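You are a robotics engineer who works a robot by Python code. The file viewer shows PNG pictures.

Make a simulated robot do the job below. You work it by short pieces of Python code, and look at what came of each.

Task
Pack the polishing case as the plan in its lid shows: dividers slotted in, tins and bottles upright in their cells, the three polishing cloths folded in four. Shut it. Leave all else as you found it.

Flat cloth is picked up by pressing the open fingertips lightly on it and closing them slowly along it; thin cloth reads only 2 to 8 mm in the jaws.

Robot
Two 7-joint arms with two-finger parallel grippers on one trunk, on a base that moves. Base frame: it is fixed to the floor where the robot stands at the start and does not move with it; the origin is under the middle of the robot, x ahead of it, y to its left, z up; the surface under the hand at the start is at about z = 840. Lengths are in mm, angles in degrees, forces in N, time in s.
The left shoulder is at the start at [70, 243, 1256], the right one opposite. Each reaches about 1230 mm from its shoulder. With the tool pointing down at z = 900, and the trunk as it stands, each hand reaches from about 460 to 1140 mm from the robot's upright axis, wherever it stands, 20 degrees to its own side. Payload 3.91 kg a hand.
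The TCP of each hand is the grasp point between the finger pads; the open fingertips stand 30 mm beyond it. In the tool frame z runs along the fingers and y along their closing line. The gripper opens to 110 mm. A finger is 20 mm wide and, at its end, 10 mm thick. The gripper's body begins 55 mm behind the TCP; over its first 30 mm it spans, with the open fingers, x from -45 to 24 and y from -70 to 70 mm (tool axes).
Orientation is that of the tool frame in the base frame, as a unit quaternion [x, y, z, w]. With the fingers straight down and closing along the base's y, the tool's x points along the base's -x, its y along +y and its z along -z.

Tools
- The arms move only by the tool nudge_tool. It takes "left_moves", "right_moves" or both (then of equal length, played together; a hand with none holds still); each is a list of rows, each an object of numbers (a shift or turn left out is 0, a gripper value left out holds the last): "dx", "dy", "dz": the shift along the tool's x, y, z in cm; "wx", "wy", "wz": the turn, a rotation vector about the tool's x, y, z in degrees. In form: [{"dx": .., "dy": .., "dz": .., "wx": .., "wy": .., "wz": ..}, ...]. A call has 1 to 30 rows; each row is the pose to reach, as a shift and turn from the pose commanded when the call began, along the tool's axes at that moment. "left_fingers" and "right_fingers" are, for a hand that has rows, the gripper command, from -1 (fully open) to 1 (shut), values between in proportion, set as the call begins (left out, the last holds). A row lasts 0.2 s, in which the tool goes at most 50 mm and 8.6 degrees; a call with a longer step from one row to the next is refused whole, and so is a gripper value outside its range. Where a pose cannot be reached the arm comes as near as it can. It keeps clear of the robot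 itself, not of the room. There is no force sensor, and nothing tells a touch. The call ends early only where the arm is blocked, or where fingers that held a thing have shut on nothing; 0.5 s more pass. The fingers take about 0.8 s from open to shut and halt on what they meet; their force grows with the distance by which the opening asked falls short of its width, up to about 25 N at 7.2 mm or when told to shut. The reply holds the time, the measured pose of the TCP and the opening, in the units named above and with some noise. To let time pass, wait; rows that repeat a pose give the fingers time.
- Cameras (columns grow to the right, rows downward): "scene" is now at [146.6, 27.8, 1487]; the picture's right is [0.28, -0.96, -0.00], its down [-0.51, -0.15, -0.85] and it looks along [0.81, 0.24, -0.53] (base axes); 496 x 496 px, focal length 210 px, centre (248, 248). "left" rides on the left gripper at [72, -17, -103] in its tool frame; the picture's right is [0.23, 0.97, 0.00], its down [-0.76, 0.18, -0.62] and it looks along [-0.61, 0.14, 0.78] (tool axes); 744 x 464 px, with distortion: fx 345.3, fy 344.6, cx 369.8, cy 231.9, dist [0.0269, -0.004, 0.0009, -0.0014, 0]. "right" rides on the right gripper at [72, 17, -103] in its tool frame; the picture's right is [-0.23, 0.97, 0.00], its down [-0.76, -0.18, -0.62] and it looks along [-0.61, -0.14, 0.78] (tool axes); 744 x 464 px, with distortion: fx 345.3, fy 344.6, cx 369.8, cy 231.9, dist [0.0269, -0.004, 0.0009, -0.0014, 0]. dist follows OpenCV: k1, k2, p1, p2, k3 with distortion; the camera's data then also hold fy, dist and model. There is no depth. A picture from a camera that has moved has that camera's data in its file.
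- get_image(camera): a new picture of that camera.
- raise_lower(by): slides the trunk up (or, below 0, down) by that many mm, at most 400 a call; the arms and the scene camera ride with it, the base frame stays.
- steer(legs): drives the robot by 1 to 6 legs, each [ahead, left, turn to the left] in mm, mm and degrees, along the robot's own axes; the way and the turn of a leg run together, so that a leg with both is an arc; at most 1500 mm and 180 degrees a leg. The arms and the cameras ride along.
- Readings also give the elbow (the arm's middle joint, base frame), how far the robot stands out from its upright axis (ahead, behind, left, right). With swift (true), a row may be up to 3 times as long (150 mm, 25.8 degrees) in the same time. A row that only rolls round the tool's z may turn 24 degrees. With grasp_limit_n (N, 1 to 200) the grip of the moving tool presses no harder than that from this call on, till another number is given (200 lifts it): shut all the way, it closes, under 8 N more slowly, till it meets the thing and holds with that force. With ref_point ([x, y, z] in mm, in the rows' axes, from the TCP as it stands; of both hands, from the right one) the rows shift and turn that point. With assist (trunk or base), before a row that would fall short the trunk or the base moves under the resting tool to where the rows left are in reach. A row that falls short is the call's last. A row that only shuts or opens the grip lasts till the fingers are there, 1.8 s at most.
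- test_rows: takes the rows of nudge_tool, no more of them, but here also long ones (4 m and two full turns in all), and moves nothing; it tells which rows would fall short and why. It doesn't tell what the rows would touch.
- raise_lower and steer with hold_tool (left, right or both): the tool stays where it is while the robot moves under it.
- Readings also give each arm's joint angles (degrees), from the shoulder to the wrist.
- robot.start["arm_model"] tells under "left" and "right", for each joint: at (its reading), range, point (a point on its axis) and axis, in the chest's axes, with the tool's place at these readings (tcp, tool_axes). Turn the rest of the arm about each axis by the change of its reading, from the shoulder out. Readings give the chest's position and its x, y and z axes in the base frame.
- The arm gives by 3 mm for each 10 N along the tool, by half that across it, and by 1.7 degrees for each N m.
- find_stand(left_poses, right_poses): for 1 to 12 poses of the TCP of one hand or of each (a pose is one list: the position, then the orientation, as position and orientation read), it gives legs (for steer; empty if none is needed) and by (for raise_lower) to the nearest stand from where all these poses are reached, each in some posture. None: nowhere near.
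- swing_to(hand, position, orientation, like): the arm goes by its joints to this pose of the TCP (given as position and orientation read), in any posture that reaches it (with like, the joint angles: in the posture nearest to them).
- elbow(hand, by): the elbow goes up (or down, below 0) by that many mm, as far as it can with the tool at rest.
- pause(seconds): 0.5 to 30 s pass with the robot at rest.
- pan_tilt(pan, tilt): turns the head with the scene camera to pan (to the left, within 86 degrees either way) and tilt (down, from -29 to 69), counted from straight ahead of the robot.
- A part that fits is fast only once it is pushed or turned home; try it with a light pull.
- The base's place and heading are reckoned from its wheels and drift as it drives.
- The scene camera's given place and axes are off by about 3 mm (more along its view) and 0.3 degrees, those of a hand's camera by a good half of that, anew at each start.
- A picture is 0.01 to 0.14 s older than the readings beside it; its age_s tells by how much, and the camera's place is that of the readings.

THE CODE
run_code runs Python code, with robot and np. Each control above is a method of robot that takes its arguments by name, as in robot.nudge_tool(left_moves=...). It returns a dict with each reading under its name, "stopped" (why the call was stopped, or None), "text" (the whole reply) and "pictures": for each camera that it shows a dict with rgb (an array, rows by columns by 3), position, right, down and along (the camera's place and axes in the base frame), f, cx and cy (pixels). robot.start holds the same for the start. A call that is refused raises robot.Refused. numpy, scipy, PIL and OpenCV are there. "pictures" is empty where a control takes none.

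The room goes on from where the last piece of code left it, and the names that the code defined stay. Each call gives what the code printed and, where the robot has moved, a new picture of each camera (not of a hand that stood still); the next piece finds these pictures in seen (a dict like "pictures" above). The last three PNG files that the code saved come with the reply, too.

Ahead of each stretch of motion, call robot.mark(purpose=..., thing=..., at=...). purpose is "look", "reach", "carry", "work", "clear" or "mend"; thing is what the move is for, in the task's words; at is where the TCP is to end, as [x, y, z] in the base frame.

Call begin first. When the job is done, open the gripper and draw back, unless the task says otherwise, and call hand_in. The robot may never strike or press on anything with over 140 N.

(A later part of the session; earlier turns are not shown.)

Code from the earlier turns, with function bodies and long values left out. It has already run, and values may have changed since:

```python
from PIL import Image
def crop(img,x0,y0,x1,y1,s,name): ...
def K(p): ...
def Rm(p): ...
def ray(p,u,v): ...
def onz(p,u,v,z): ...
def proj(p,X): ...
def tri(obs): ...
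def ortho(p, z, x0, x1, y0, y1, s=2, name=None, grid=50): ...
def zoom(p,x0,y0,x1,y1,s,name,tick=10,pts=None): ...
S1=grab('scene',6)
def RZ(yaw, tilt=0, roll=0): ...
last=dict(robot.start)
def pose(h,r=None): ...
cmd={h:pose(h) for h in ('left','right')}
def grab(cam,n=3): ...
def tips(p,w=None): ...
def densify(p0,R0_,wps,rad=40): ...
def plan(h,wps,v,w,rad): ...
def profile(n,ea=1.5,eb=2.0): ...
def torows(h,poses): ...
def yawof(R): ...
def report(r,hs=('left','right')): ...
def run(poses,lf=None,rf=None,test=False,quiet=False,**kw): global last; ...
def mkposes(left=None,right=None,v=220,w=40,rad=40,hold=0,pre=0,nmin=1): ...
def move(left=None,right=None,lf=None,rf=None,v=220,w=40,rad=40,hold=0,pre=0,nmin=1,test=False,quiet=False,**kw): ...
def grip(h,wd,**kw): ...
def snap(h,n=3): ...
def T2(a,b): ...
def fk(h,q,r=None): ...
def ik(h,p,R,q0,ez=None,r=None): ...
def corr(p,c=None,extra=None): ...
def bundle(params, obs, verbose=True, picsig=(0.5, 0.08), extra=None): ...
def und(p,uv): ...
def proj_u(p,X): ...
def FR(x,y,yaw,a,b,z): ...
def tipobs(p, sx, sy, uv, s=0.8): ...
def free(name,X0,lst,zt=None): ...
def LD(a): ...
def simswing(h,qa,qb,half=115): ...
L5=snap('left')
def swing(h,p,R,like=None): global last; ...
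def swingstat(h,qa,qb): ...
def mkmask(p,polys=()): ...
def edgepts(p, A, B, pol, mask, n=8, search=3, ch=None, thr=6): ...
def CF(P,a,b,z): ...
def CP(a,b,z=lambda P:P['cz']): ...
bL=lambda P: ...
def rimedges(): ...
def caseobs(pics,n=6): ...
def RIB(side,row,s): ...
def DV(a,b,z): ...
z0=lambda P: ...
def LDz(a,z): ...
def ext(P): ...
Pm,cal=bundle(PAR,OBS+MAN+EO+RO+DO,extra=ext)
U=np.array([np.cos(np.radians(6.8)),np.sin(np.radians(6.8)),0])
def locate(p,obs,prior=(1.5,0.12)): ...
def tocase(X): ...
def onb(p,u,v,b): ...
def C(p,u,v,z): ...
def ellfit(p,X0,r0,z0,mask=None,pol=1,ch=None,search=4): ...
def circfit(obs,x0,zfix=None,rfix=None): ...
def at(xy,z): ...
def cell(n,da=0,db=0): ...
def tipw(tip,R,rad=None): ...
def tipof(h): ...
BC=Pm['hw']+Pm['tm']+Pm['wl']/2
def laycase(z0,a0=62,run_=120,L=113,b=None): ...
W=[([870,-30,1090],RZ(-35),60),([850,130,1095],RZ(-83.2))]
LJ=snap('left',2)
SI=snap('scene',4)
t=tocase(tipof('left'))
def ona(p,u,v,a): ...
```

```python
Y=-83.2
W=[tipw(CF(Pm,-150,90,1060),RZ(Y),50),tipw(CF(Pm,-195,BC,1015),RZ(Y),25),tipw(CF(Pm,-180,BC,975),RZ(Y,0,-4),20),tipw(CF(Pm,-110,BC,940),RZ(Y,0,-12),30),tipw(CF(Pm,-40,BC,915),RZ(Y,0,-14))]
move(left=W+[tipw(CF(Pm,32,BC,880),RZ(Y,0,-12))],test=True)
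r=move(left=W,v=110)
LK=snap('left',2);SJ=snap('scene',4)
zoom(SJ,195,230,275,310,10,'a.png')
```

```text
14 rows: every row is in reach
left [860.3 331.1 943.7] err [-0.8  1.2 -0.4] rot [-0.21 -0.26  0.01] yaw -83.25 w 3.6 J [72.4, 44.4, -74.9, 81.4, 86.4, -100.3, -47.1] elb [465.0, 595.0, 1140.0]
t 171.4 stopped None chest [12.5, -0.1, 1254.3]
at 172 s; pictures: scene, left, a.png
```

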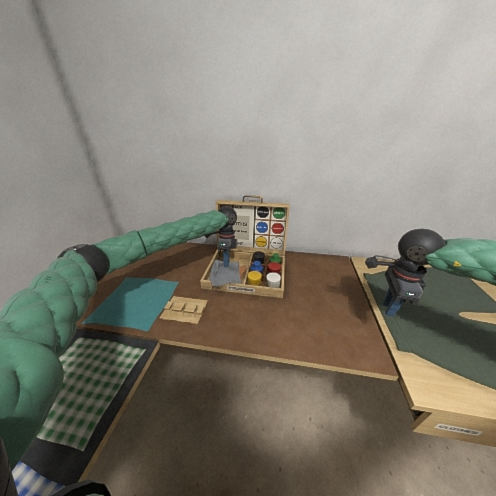

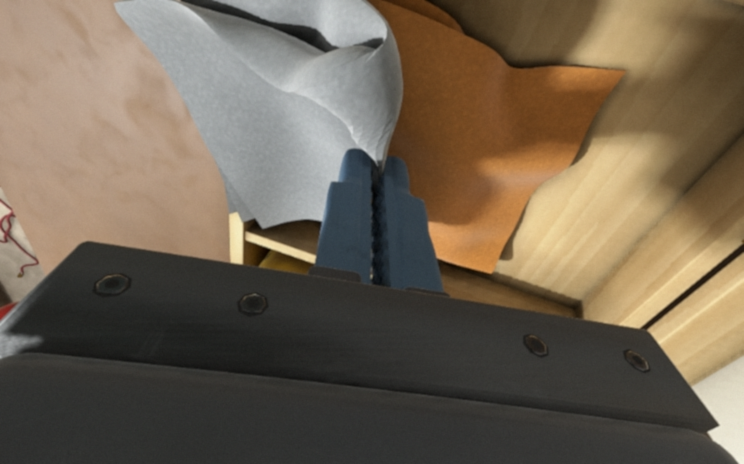

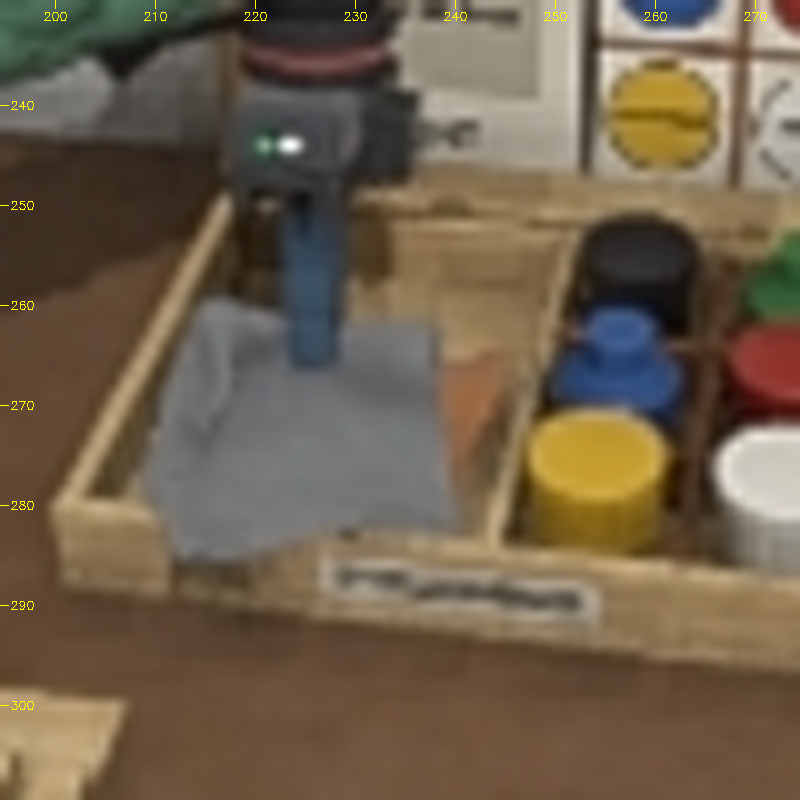

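```python
W=[tipw(CF(Pm,5,BC-1,900),RZ(Y,0,-14),30),tipw(CF(Pm,36,BC-2,876),RZ(Y,0,-13))]
r=move(left=W,v=70)
LL=snap('left',2);SK=snap('scene',4)
zoom(SK,195,230,275,310,10,'a.png')
```

```text
left [935.9 337.8 905.2] err [-0.4  0.9 -0. ] rot [0.05 0.1  0.13] yaw -83.06 w 3.6 J [72.7, 36.8, -75.4, 65.3, 82.8, -98.2, -55.8] elb [507.0, 537.0, 1129.0]
t 173.5 stopped None chest [13.0, -0.5, 1254.3]
at 174 s; pictures: scene, left, a.png
```

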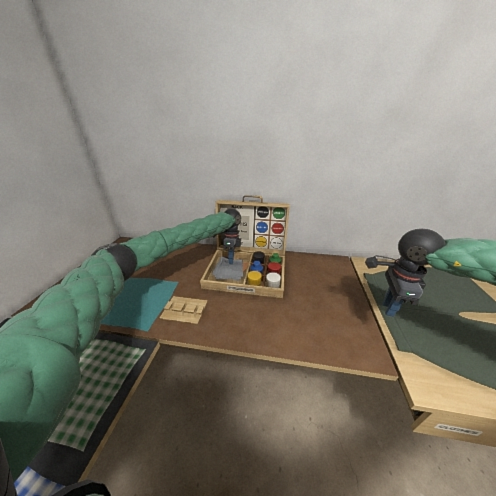

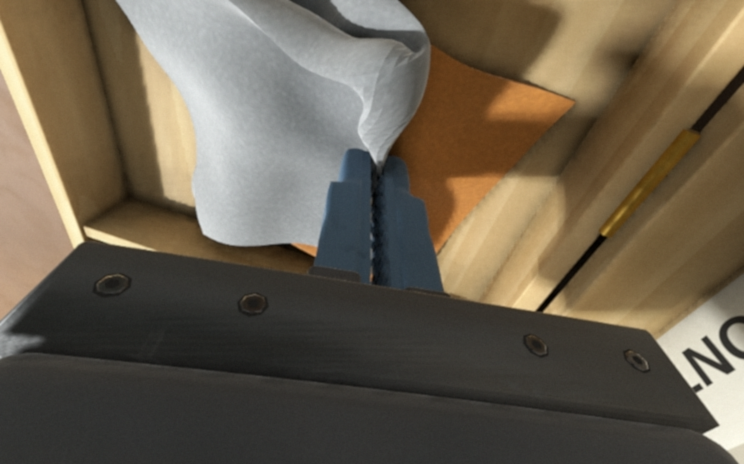

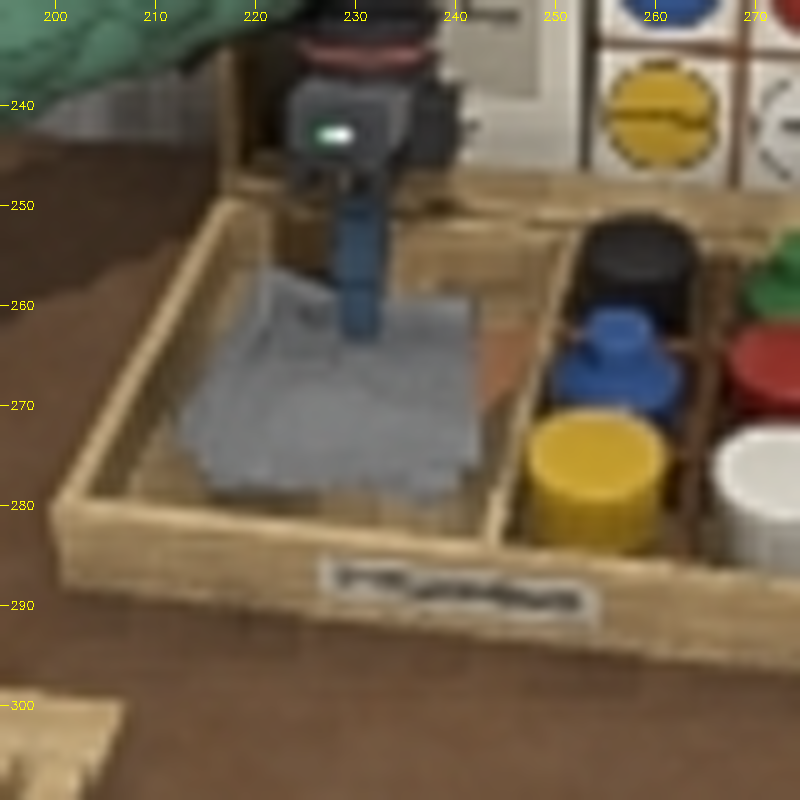

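```python
robot.mark(purpose='clear',thing='grey polishing cloth',at=list(CF(Pm,-25,BC+15,1025)))
r=run({'left':[(cmd['left'][0]+[0,0,1.5],cmd['left'][1])]*2},lf=30,grasp_limit_n=200,quiet=True)
p=cmd['left'][0]
r=move(left=[(p+6*U+[0,0,45],None,15),(CF(Pm,-25,BC+15,1025),RZ(-84))],right=[([720,-20,1040],RZ(-100))],v=160)
LM=snap('left',3);SL=snap('scene',4)
zoom(SL,195,230,275,310,10,'a.png')
ortho(corr(LM),868,760,1040,220,450,4,'b.png',grid=20);
```

```text
left [ 866.7  346.7 1025.2] err [-0.3  1.   0.2] rot [0.08 0.09 0.16] yaw -83.84 w 29.5 J [75.9, 48.9, -72.4, 89.6, 80.2, -96.3, -45.2] elb [444.0, 627.0, 1174.0]
right [ 720.4  -20.1 1039.3] err [ 0.4 -0.1 -0.7] rot [-0.25 -0.06 -0.23] yaw -100.23 w 25.6 J [94.1, 31.5, -97.0, 107.7, -88.8, 84.3, -3.9] elb [549.0, -494.0, 1286.0]
t 177.1 stopped None chest [13.5, 2.1, 1255.2]
at 177 s; pictures: scene, right, left, a.png, b.png
```

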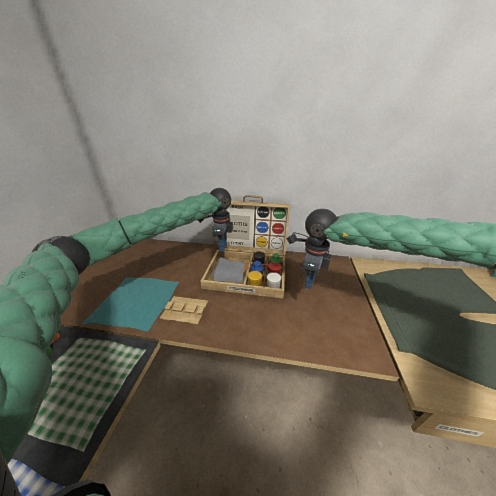

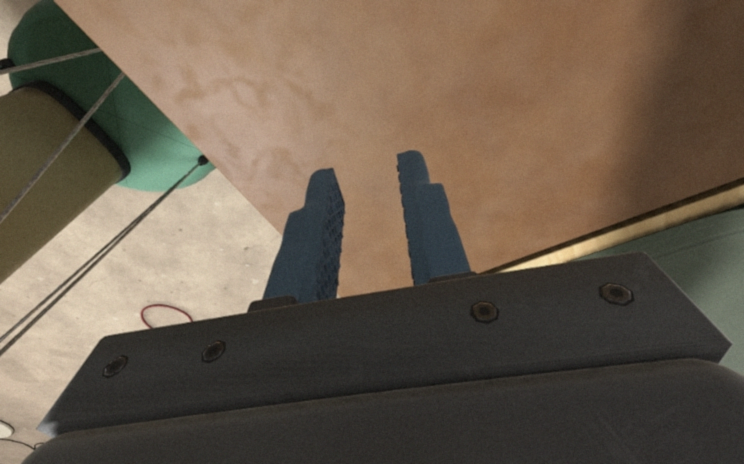

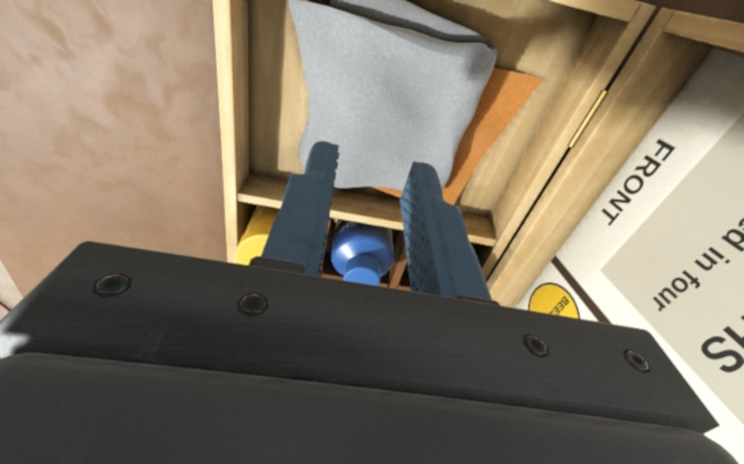

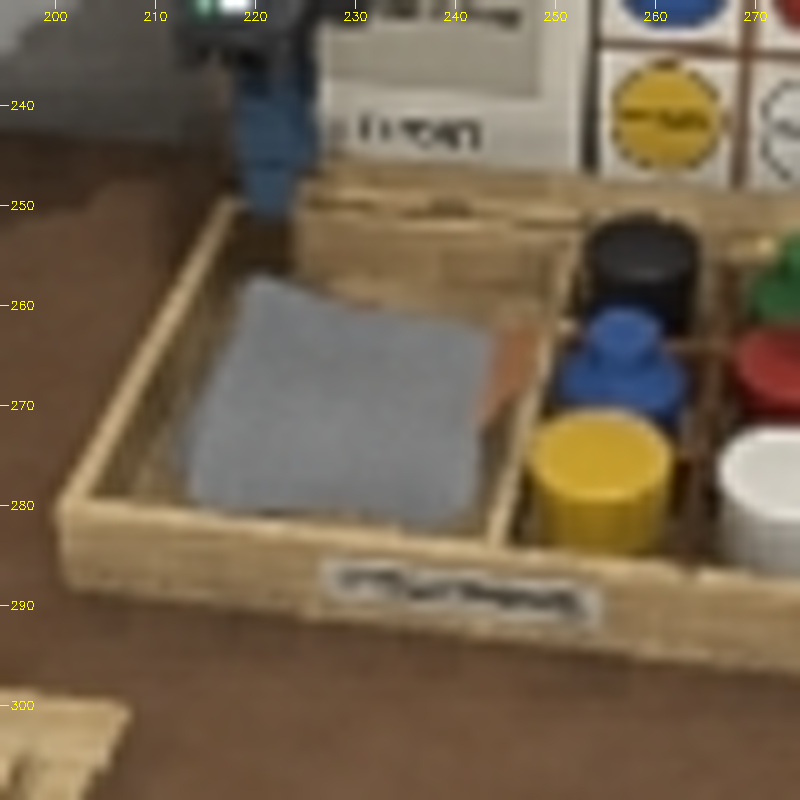

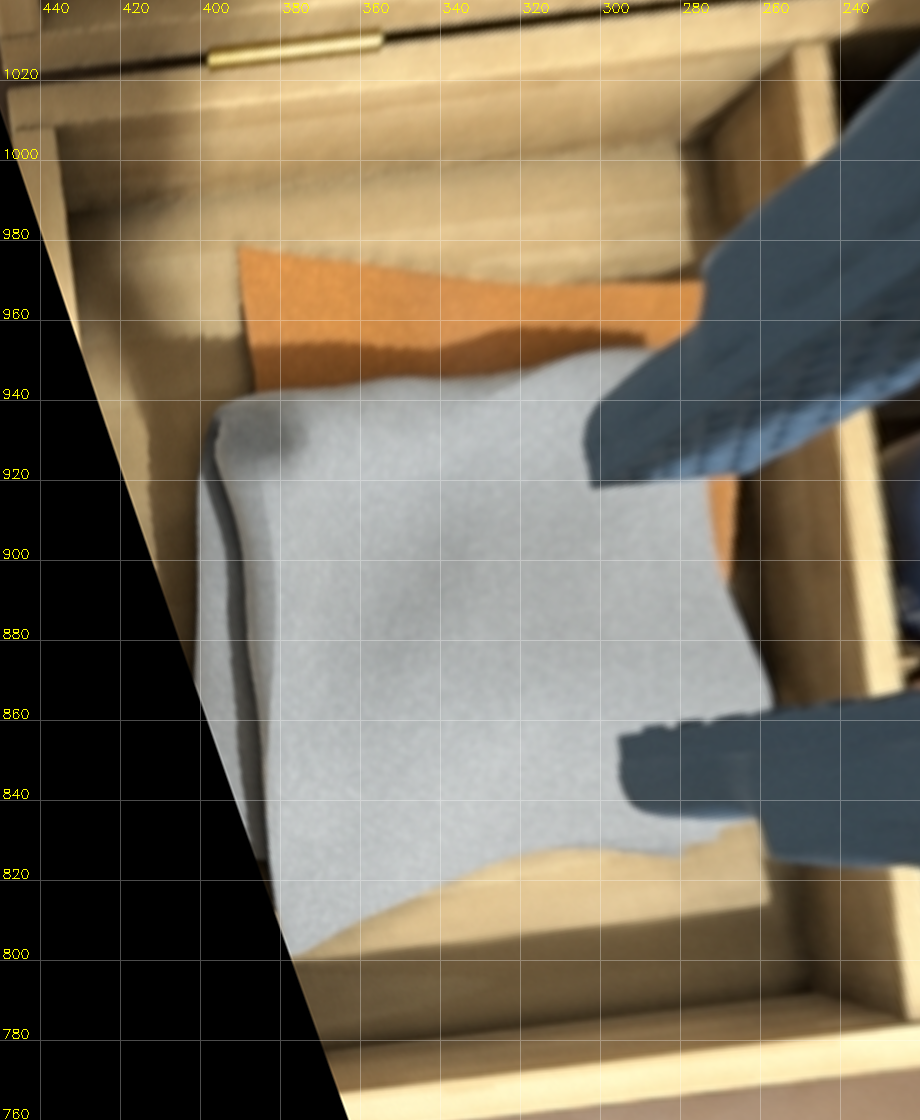

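```python
X,e=tri([(corr(LM),496,48),(corr(SL),220.5,257.3)]);print('grey corner',tocase(X),e)
X,e=tri([(corr(LM),289,-1),(corr(SL),214,279.5)]);print('grey front left',tocase(X),e)
for uv in ((594,178),(650,226),(741,302)): 
    x=onb(corr(LJ),*uv,-76.4);print(x,'depth',((x[0]-128)*np.cos(np.radians(10))-(x[2]-885)*np.sin(np.radians(10))).round(1))
def PO(p,R): return [float(v) for v in p]+[float(v) for v in R.as_quat()]
r=robot.find_stand(left_poses=[PO([603,740,870],RZ(-82)),PO([735,760,880],RZ(-82,0,-20)),PO([670,650,870],RZ(8)),PO([940,340,905],RZ(-83,0,-13))],
  right_poses=[PO([632,548,870],RZ(-82)),PO([632,548,1000],RZ(-82)),PO([765,567,880],RZ(-82,0,-20))]);print(r['text'])
print(last['stands out'],last['robot x, y, heading'])
a=ortho(corr(L5),841.5,440,800,470,830,2,None,grid=20);b=ortho(corr(SL),841.5,440,800,470,830,2,None,grid=20)
Image.fromarray(np.hstack([a,b])).save('a.png')
```

```text
grey corner [ 43.6836659  228.87209895 892.9       ] [array([0.8, 6.1]), array([-0.6,  0.3])]
grey front left [-86.30363683 224.01502889 863.3       ] [array([1.1, 4. ]), array([-0.5,  0.1])]
[177.6 -76.4 882.7] depth 49.2
[186.4 -76.4 960.8] depth 44.4
[ 197.1  -76.4 1040.8] depth 41.0
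legs: [[300.0, 225.0, 0.0]]
by: 0.0
[930.0, 270.0, 720.0, 570.0] [2.8, -1.7, -0.1]
at 177 s; pictures: scene, a.png
```

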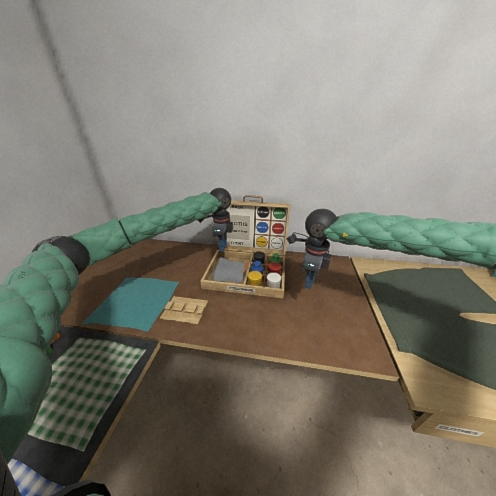

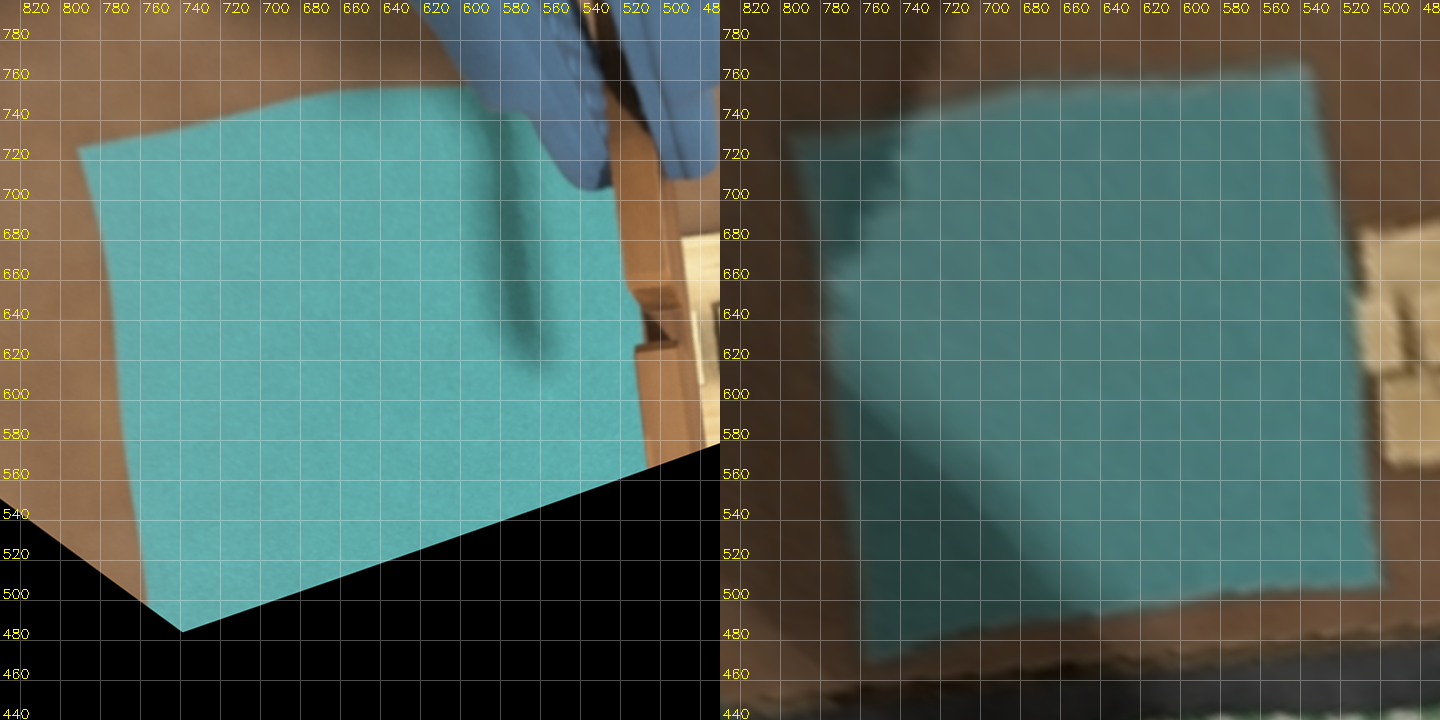

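```python
robot.mark(purpose='reach',thing='teal polishing cloth',at=[603,740,871])
r=robot.steer(legs=[[90,0,25]]);last=r
print(r['text'])
for h in ('left','right'): cmd[h]=pose(h)
LN=snap('left',3);Rm_=snap('right',3);SM=snap('scene',4)
a=ortho(corr(LN),841.5,440,800,450,830,2,None,grid=20);b=ortho(corr(SM),841.5,440,800,450,830,2,None,grid=20)
Image.fromarray(np.hstack([a,b])).save('a.png')
```

```text
clock: 179.4
left_position: [728.0, 694.7, 1024.6]
left_orientation: [0.494, 0.869, -0.001, 0.0]
left_gripper_width: 29.5
left_joint angles: [75.9, 48.8, -72.5, 89.6, 80.2, -96.3, -45.1]
left_elbow: [227.0, 773.0, 1173.0]
right_position: [748.0, 300.4, 1038.7]
right_orientation: [0.613, 0.79, -0.001, 0.003]
right_gripper_width: 25.6
right_joint angles: [94.1, 31.6, -97.1, 107.7, -88.8, 84.3, -3.9]
right_elbow: [790.0, -202.0, 1286.0]
trunk travel left (down, up): [-701.0, 239.0]
robot x, y, heading: [82.3, 17.1, 24.7]
stands out: [930.0, 270.0, 720.0, 570.0]
chest position: [96.2, 26.4, 1255.2]
chest axes: [[0.9087, 0.4173, -0.011], [-0.4173, 0.9088, -0.002], [0.0092, 0.0064, 0.9999]]
head pan, tilt: [16.3, 31.6]
at 179 s; pictures: scene, right, left, a.png
```

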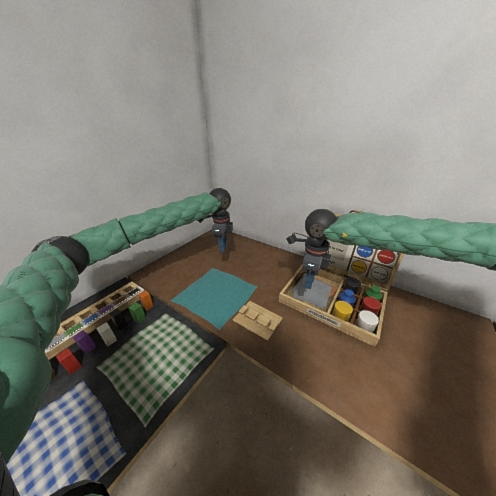

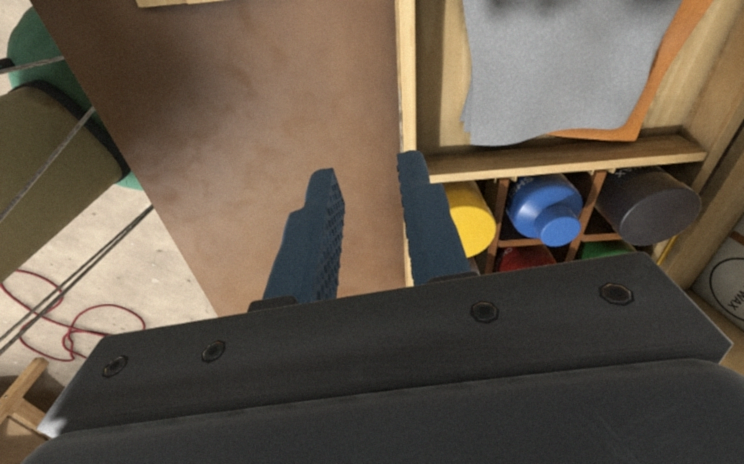

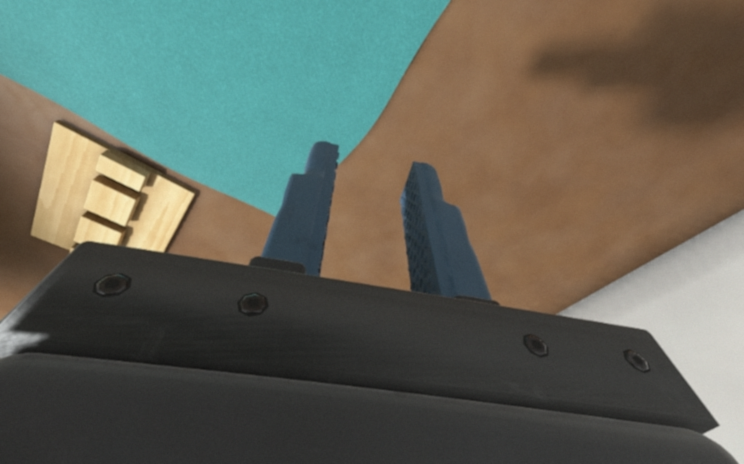

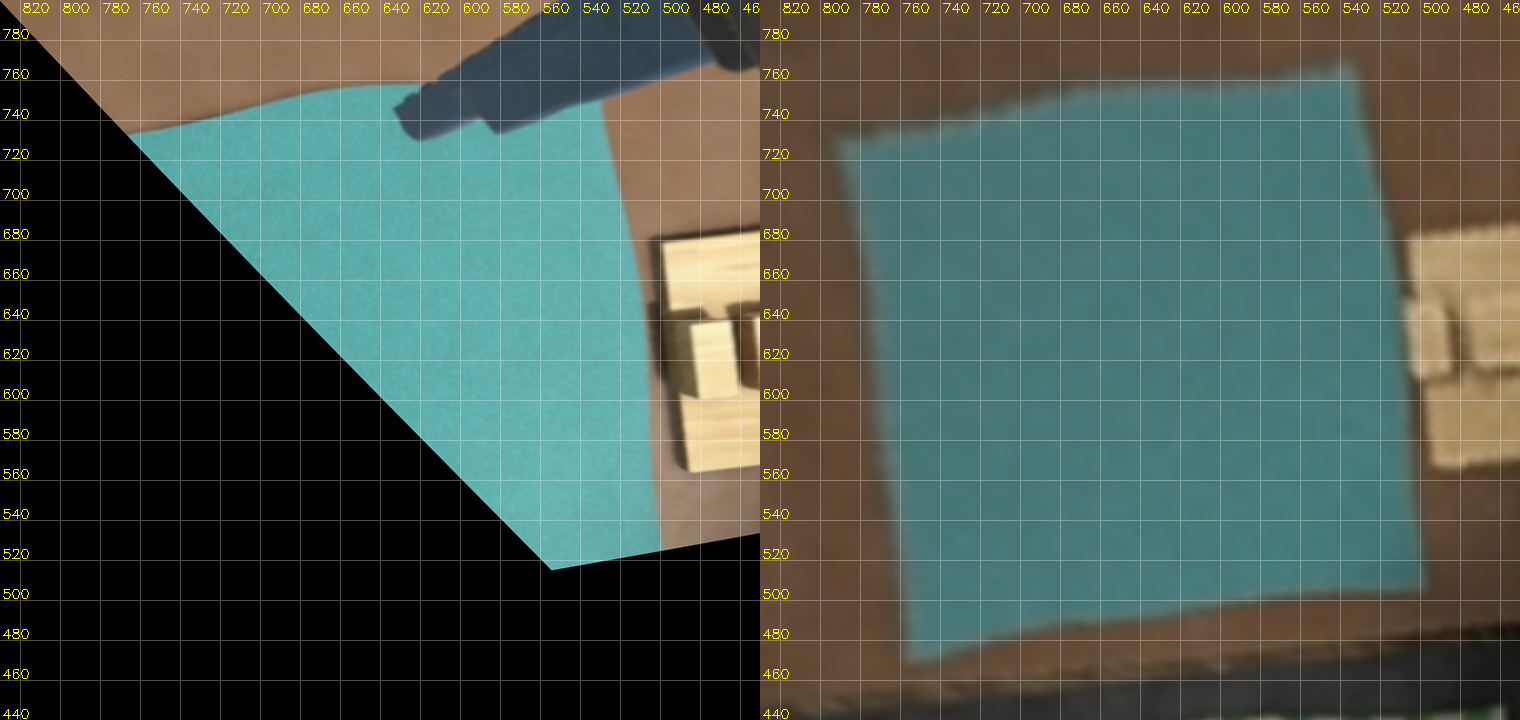

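```python
pL=np.array([606.,738.]);pR=np.array([634.,545.]);YT=-81.7
WL=[(at(pL,965),RZ(YT),40),(at(pL,925),None)]
WR=[(at(pR,985)+[8,-15,0],RZ(YT),40),(at(pR,925),None)]
move(left=WL+[(at(pL,870),None),(at(pL,1000),None),(at(pL,880)+[110,30,0],RZ(YT,0,-20))],right=WR+[(at(pR,870),None),(at(pR,1000),None),(at(pR,880)+[110,30,0],RZ(YT,0,-20))],test=True)
r=move(left=WL,right=WR,lf=56,rf=56,v=190)
LO=snap('left',2);Rn=snap('right',2)
a=ortho(corr(LO),841.5,440,800,450,830,2,None,grid=20);b=ortho(corr(Rn),841.5,440,800,450,830,2,None,grid=20)
Image.fromarray(np.hstack([a,b])).save('a.png')
```

```text
16 rows: every row is in reach
left [604.8 737.7 925.3] err [-1.2 -0.3  0.3] rot [-0.25  0.06  0.14] yaw -81.56 w 55.4 J [66.8, 61.5, -73.7, 99.5, 78.2, -87.3, -69.6] elb [102.0, 797.0, 1154.0]
right [633.4 544.5 925.2] err [-0.6 -0.5  0.2] rot [-0.24 -0.1   0.21] yaw -81.49 w 55.8 J [86.0, 3.4, -99.7, 85.8, -93.9, 79.7, 9.3] elb [739.0, 56.0, 1215.0]
t 181.9 stopped None chest [93.8, 29.0, 1258.1]
at 182 s; pictures: scene, right, left, a.png
```

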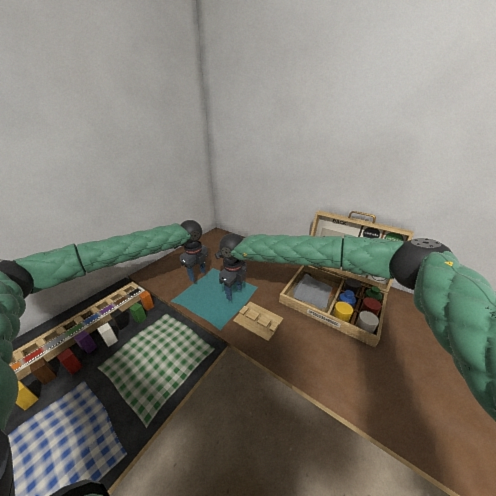

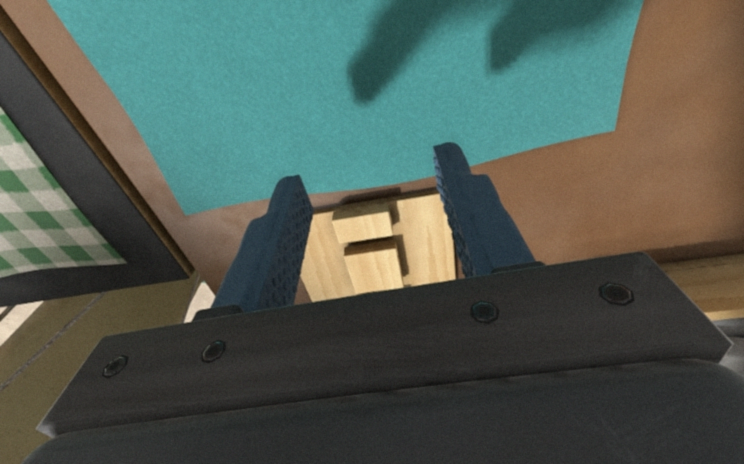

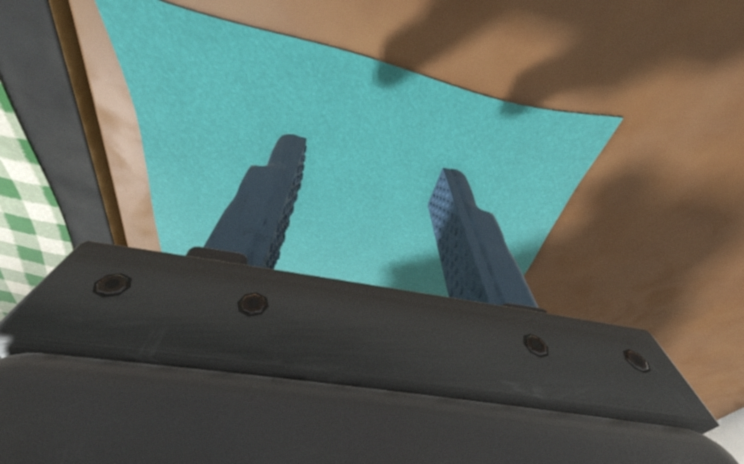

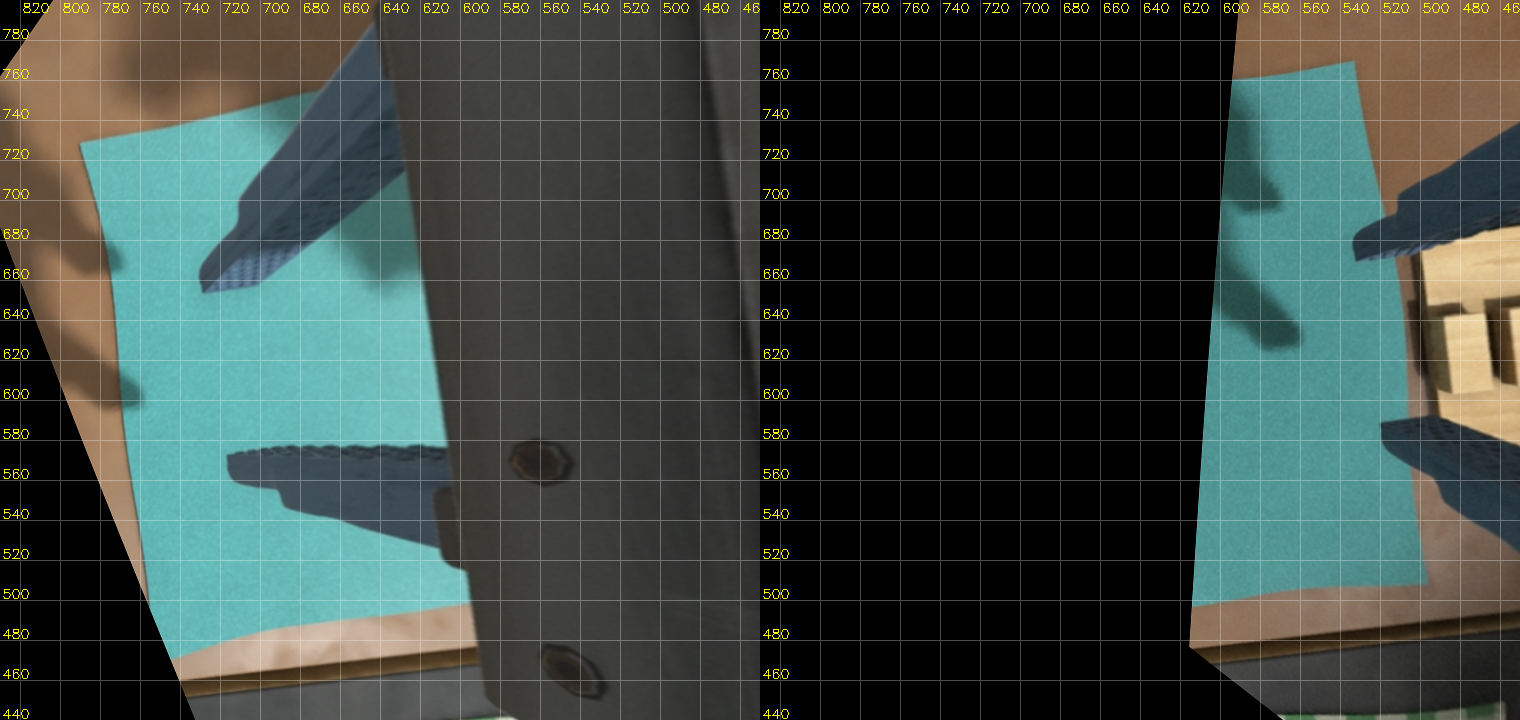

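```python
pL=np.array([607.8,738.]);pR=np.array([635.3,545.5])
r=move(left=[(at(pL,869.8),None)],right=[(at(pR,869.8),None)],v=80)
robot.mark(purpose='work',thing='teal polishing cloth: pinch and fold in half',at=list(at(pL,871)))
zl=last['left_position'][2]-869.8;zr=last['right_position'][2]-869.8
if 0.6<zl<3 and 0.6<zr<3:
    r=run({'left':[cmd['left']],'right':[cmd['right']]},lf=0,rf=0,grasp_limit_n=7.5)
    LP=snap('left',2);Ro=snap('right',2)
    a=ortho(corr(LP),841.5,440,800,450,830,2,None,grid=20);b=ortho(corr(Ro),841.5,440,800,450,830,2,None,grid=20)
    Image.fromarray(np.hstack([a,b])).save('a.png')
```

```text
left [607.6 737.5 871.5] err [-0.2 -0.5  1.7] rot [-0.16 -0.01  0.14] yaw -81.56 w 55.4 J [65.2, 60.4, -76.6, 97.3, 76.6, -83.0, -70.0] elb [108.0, 793.0, 1138.0]
right [635.  545.2 871.4] err [-0.3 -0.3  1.6] rot [-0.07 -0.09  0.21] yaw -81.49 w 55.8 J [83.1, 2.7, -101.7, 83.6, -96.3, 77.2, 8.5] elb [733.0, 61.0, 1183.0]
t 183.4 stopped None chest [93.5, 28.3, 1254.8]
left [607.7 737.9 871.4] err [-0.1 -0.1  1.6] rot [-0.07 -0.09 -0.02] yaw -81.72 w 2.5 J [65.0, 60.4, -76.3, 97.3, 76.5, -83.0, -70.2] elb [108.0, 793.0, 1137.0]
right [634.9 545.7 871.4] err [-0.4  0.2  1.6] rot [-0.01  0.16 -0.02] yaw -81.72 w 2.9 J [83.0, 2.7, -101.5, 83.5, -96.2, 77.1, 8.6] elb [733.0, 61.0, 1182.0]
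t 187.8 stopped None chest [93.2, 28.1, 1254.7]
at 188 s; pictures: scene, right, left, a.png
```

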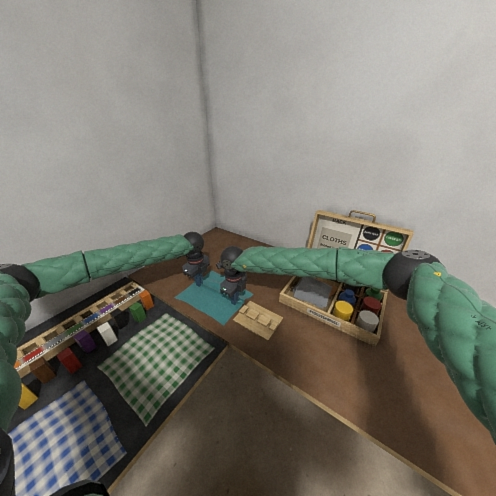

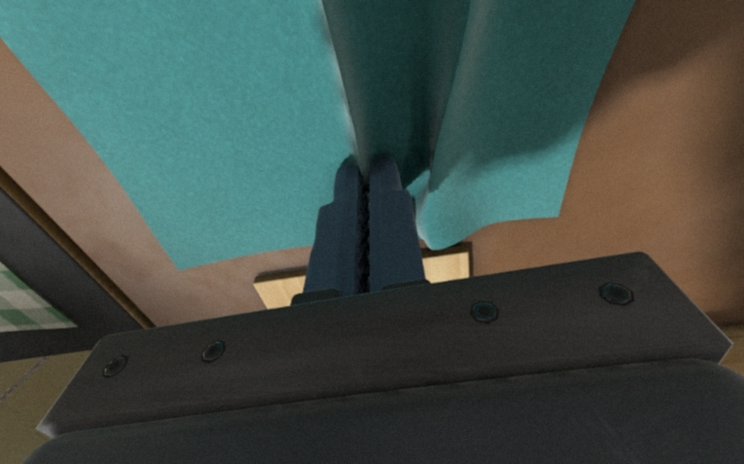

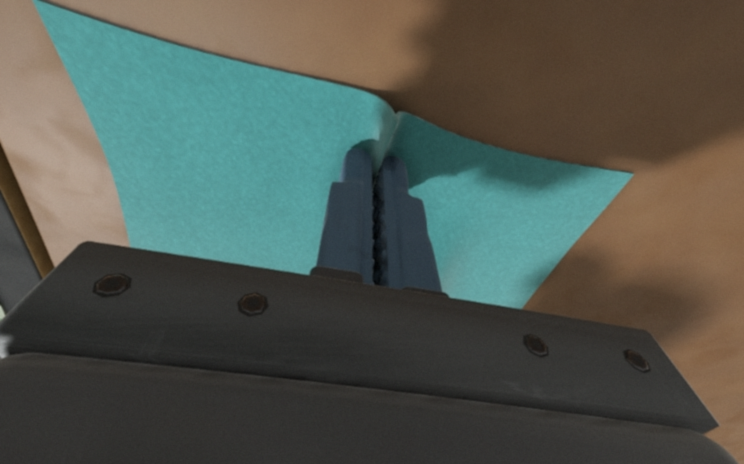

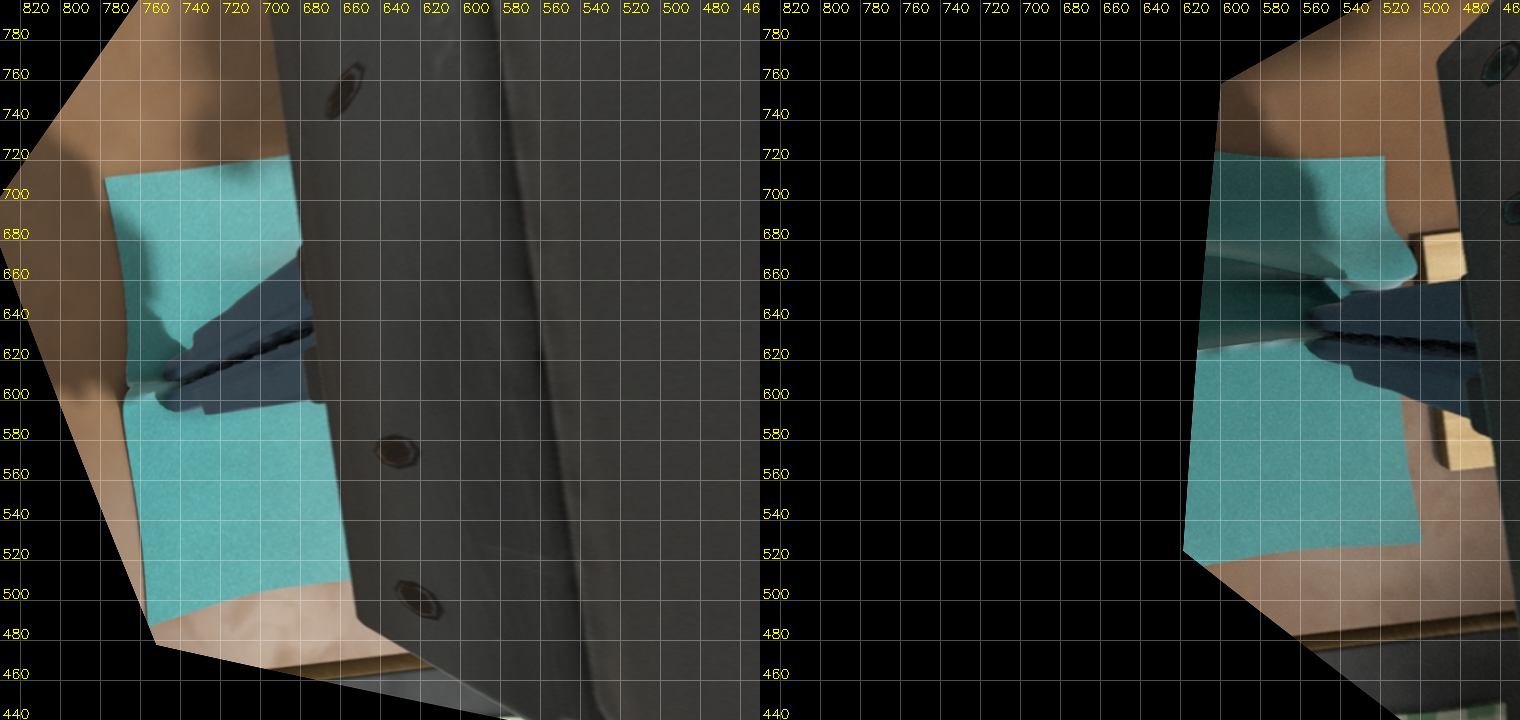

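```python
Ut=np.array([np.cos(np.radians(8.3)),np.sin(np.radians(8.3)),0]);Vt=np.array([-Ut[1],Ut[0],0])
pl=cmd['left'][0];pr=cmd['right'][0]
sh=-20*Ut+15*Vt
r=move(left=[(at(pl,935),None),(at(pl,1000)+sh,None)],right=[(at(pr,935),None),(at(pr,1000)+sh,None)],v=120)
SN=snap('scene',2)
zoom(SN,150,220,280,340,7,'b.png')
if last['left_gripper_width']>1 and last['right_gripper_width']>1:
    W={}
    for h in ('left','right'):
        t=tipof(h)
        W[h]=[tipw(at(t,948)+14*Ut,RZ(YT,0,-3),30),tipw(at(t,866)+112*Ut,RZ(YT,0,-17),20),tipw(at(t,851)+130*Ut,RZ(YT,0,-20))]
    robot.mark(purpose='work',thing='teal polishing cloth: lay down folded in half',at=list(W['left'][-1][0]))
    r=move(left=W['left'],right=W['right'],v=90)
    SO=snap('scene',3)
    zoom(SO,150,220,280,340,7,'a.png')
```

```text
left [ 585.4  749.4 1000.2] err [-0.4 -0.6  0.2] rot [-0.16 -0.01 -0.02] yaw -81.72 w 2.5 J [71.6, 64.6, -72.4, 102.2, 82.2, -92.1, -70.2] elb [81.0, 804.0, 1184.0]
right [ 613.9  557.3 1000.4] err [ 0.6 -0.2  0.4] rot [-0.09  0.07 -0.11] yaw -81.81 w 2.9 J [90.4, 2.2, -96.6, 87.0, -89.7, 83.2, 11.2] elb [735.0, 67.0, 1256.0]
t 189.8 stopped None chest [93.5, 29.1, 1255.8]
left [724.2 769.5 879.9] err [-0.4 -0.7  0.7] rot [ 0.1  -0.32  0.08] yaw -81.6 w 2.5 J [72.3, 41.6, -79.2, 67.7, 80.8, -102.9, -80.5] elb [282.0, 740.0, 1132.0]
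right [752.  577.2 879.6] err [-0.1 -0.5  0.4] rot [0.06 0.01 0.01] yaw -81.67 w 2.9 J [78.9, -1.3, -93.4, 56.1, -78.6, 86.3, -17.5] elb [710.0, 93.0, 1151.0]
t 193.5 stopped None chest [96.0, 28.9, 1255.5]
at 194 s; pictures: scene, right, left, b.png, a.png
```

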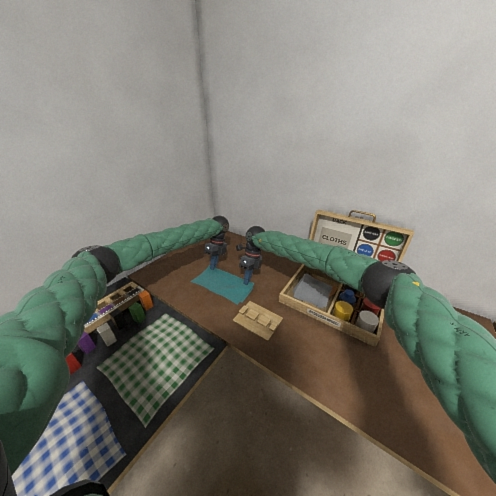

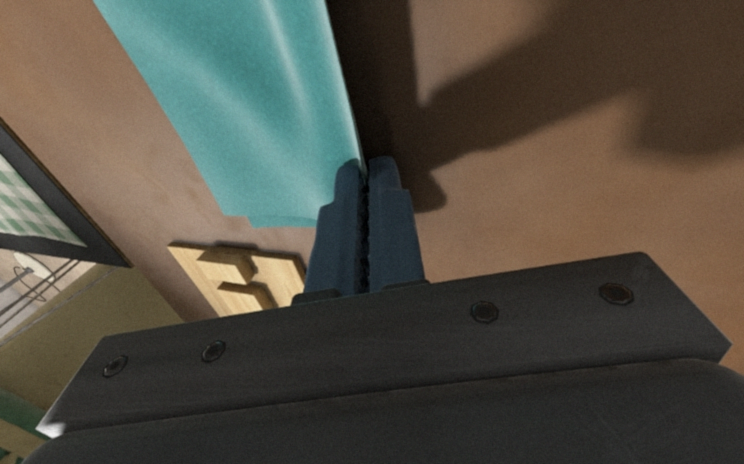

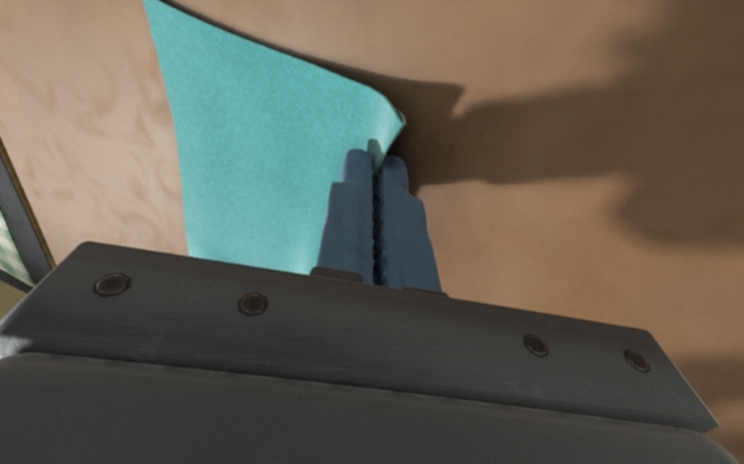

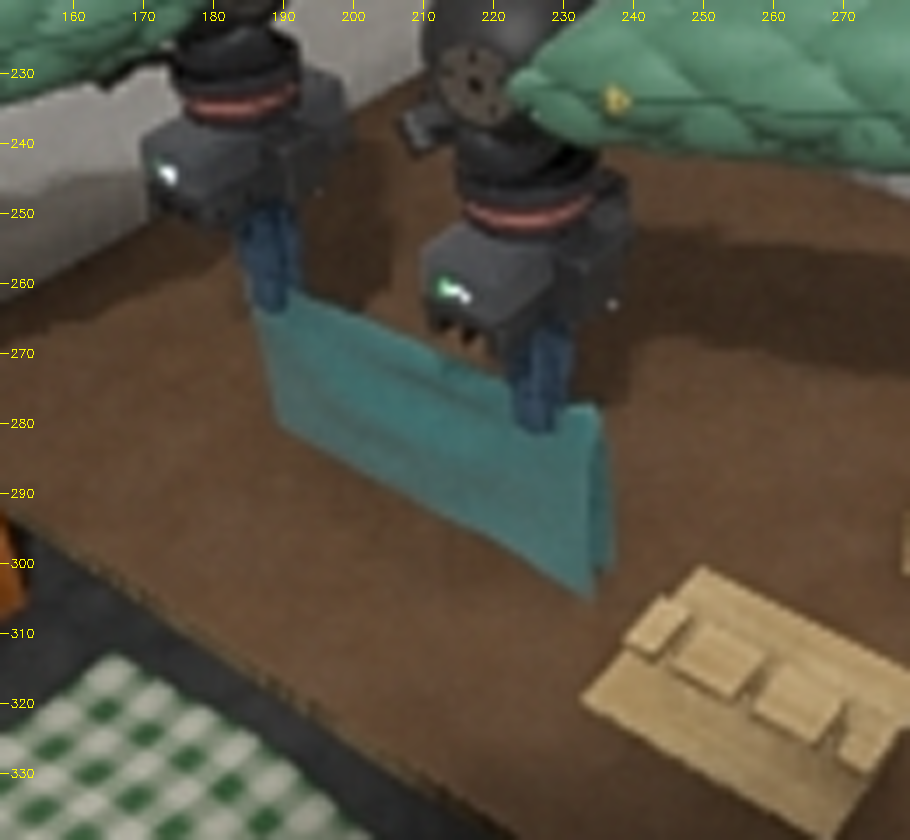

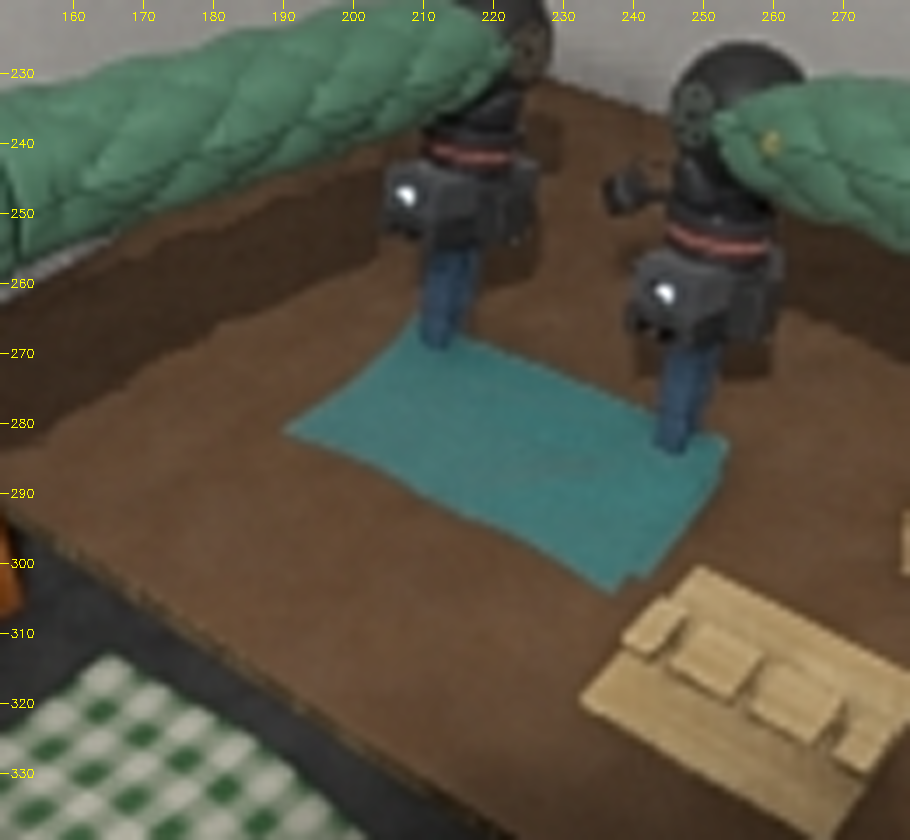

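```python
robot.mark(purpose='clear',thing='teal polishing cloth',at=[678,667,985])
r=run({h:[(cmd[h][0]+[0,0,1.5],cmd[h][1])]*2 for h in ('left','right')},lf=26,rf=26,grasp_limit_n=200,quiet=True)
pl=cmd['left'][0];pr=cmd['right'][0]
WL=[(pl+12*Ut+[0,0,45],None,15),([712,745,975],RZ(-60),30),([675,667,985],RZ(7))]
WR=[(pr+12*Ut+[0,0,45],None,15),([770,520,1010],RZ(-83),60),([800,70,1130],RZ(-83.2,0,15))]
move(left=WL,right=WR,test=True)
r=move(left=WL,right=WR,v=215,w=42)
LQ=snap('left',2);SP=snap('scene',4)
ortho(corr(LQ),843,560,800,490,850,3,'a.png',grid=20);
ortho(corr(SP),843,560,800,490,850,3,'b.png',grid=20);
```

```text
16 rows: every row is in reach
left [674.9 666.4 985.6] err [-0.1 -0.6  0.6] rot [ 0.34  0.02 -0.  ] yaw 7.0 w 25.6 J [69.5, 52.9, -69.6, 98.5, 77.7, -95.2, 25.1] elb [181.0, 781.0, 1144.0]
right [ 800.1   69.6 1129.6] err [ 0.1 -0.4 -0.4] rot [-0.01 -0.07  0.15] yaw -83.04 w 25.6 J [103.3, 57.9, -97.7, 125.2, -97.8, 87.2, -5.0] elb [715.0, -442.0, 1324.0]
t 198.9 stopped None chest [95.0, 23.3, 1255.2]
at 199 s; pictures: scene, right, left, a.png, b.png
```

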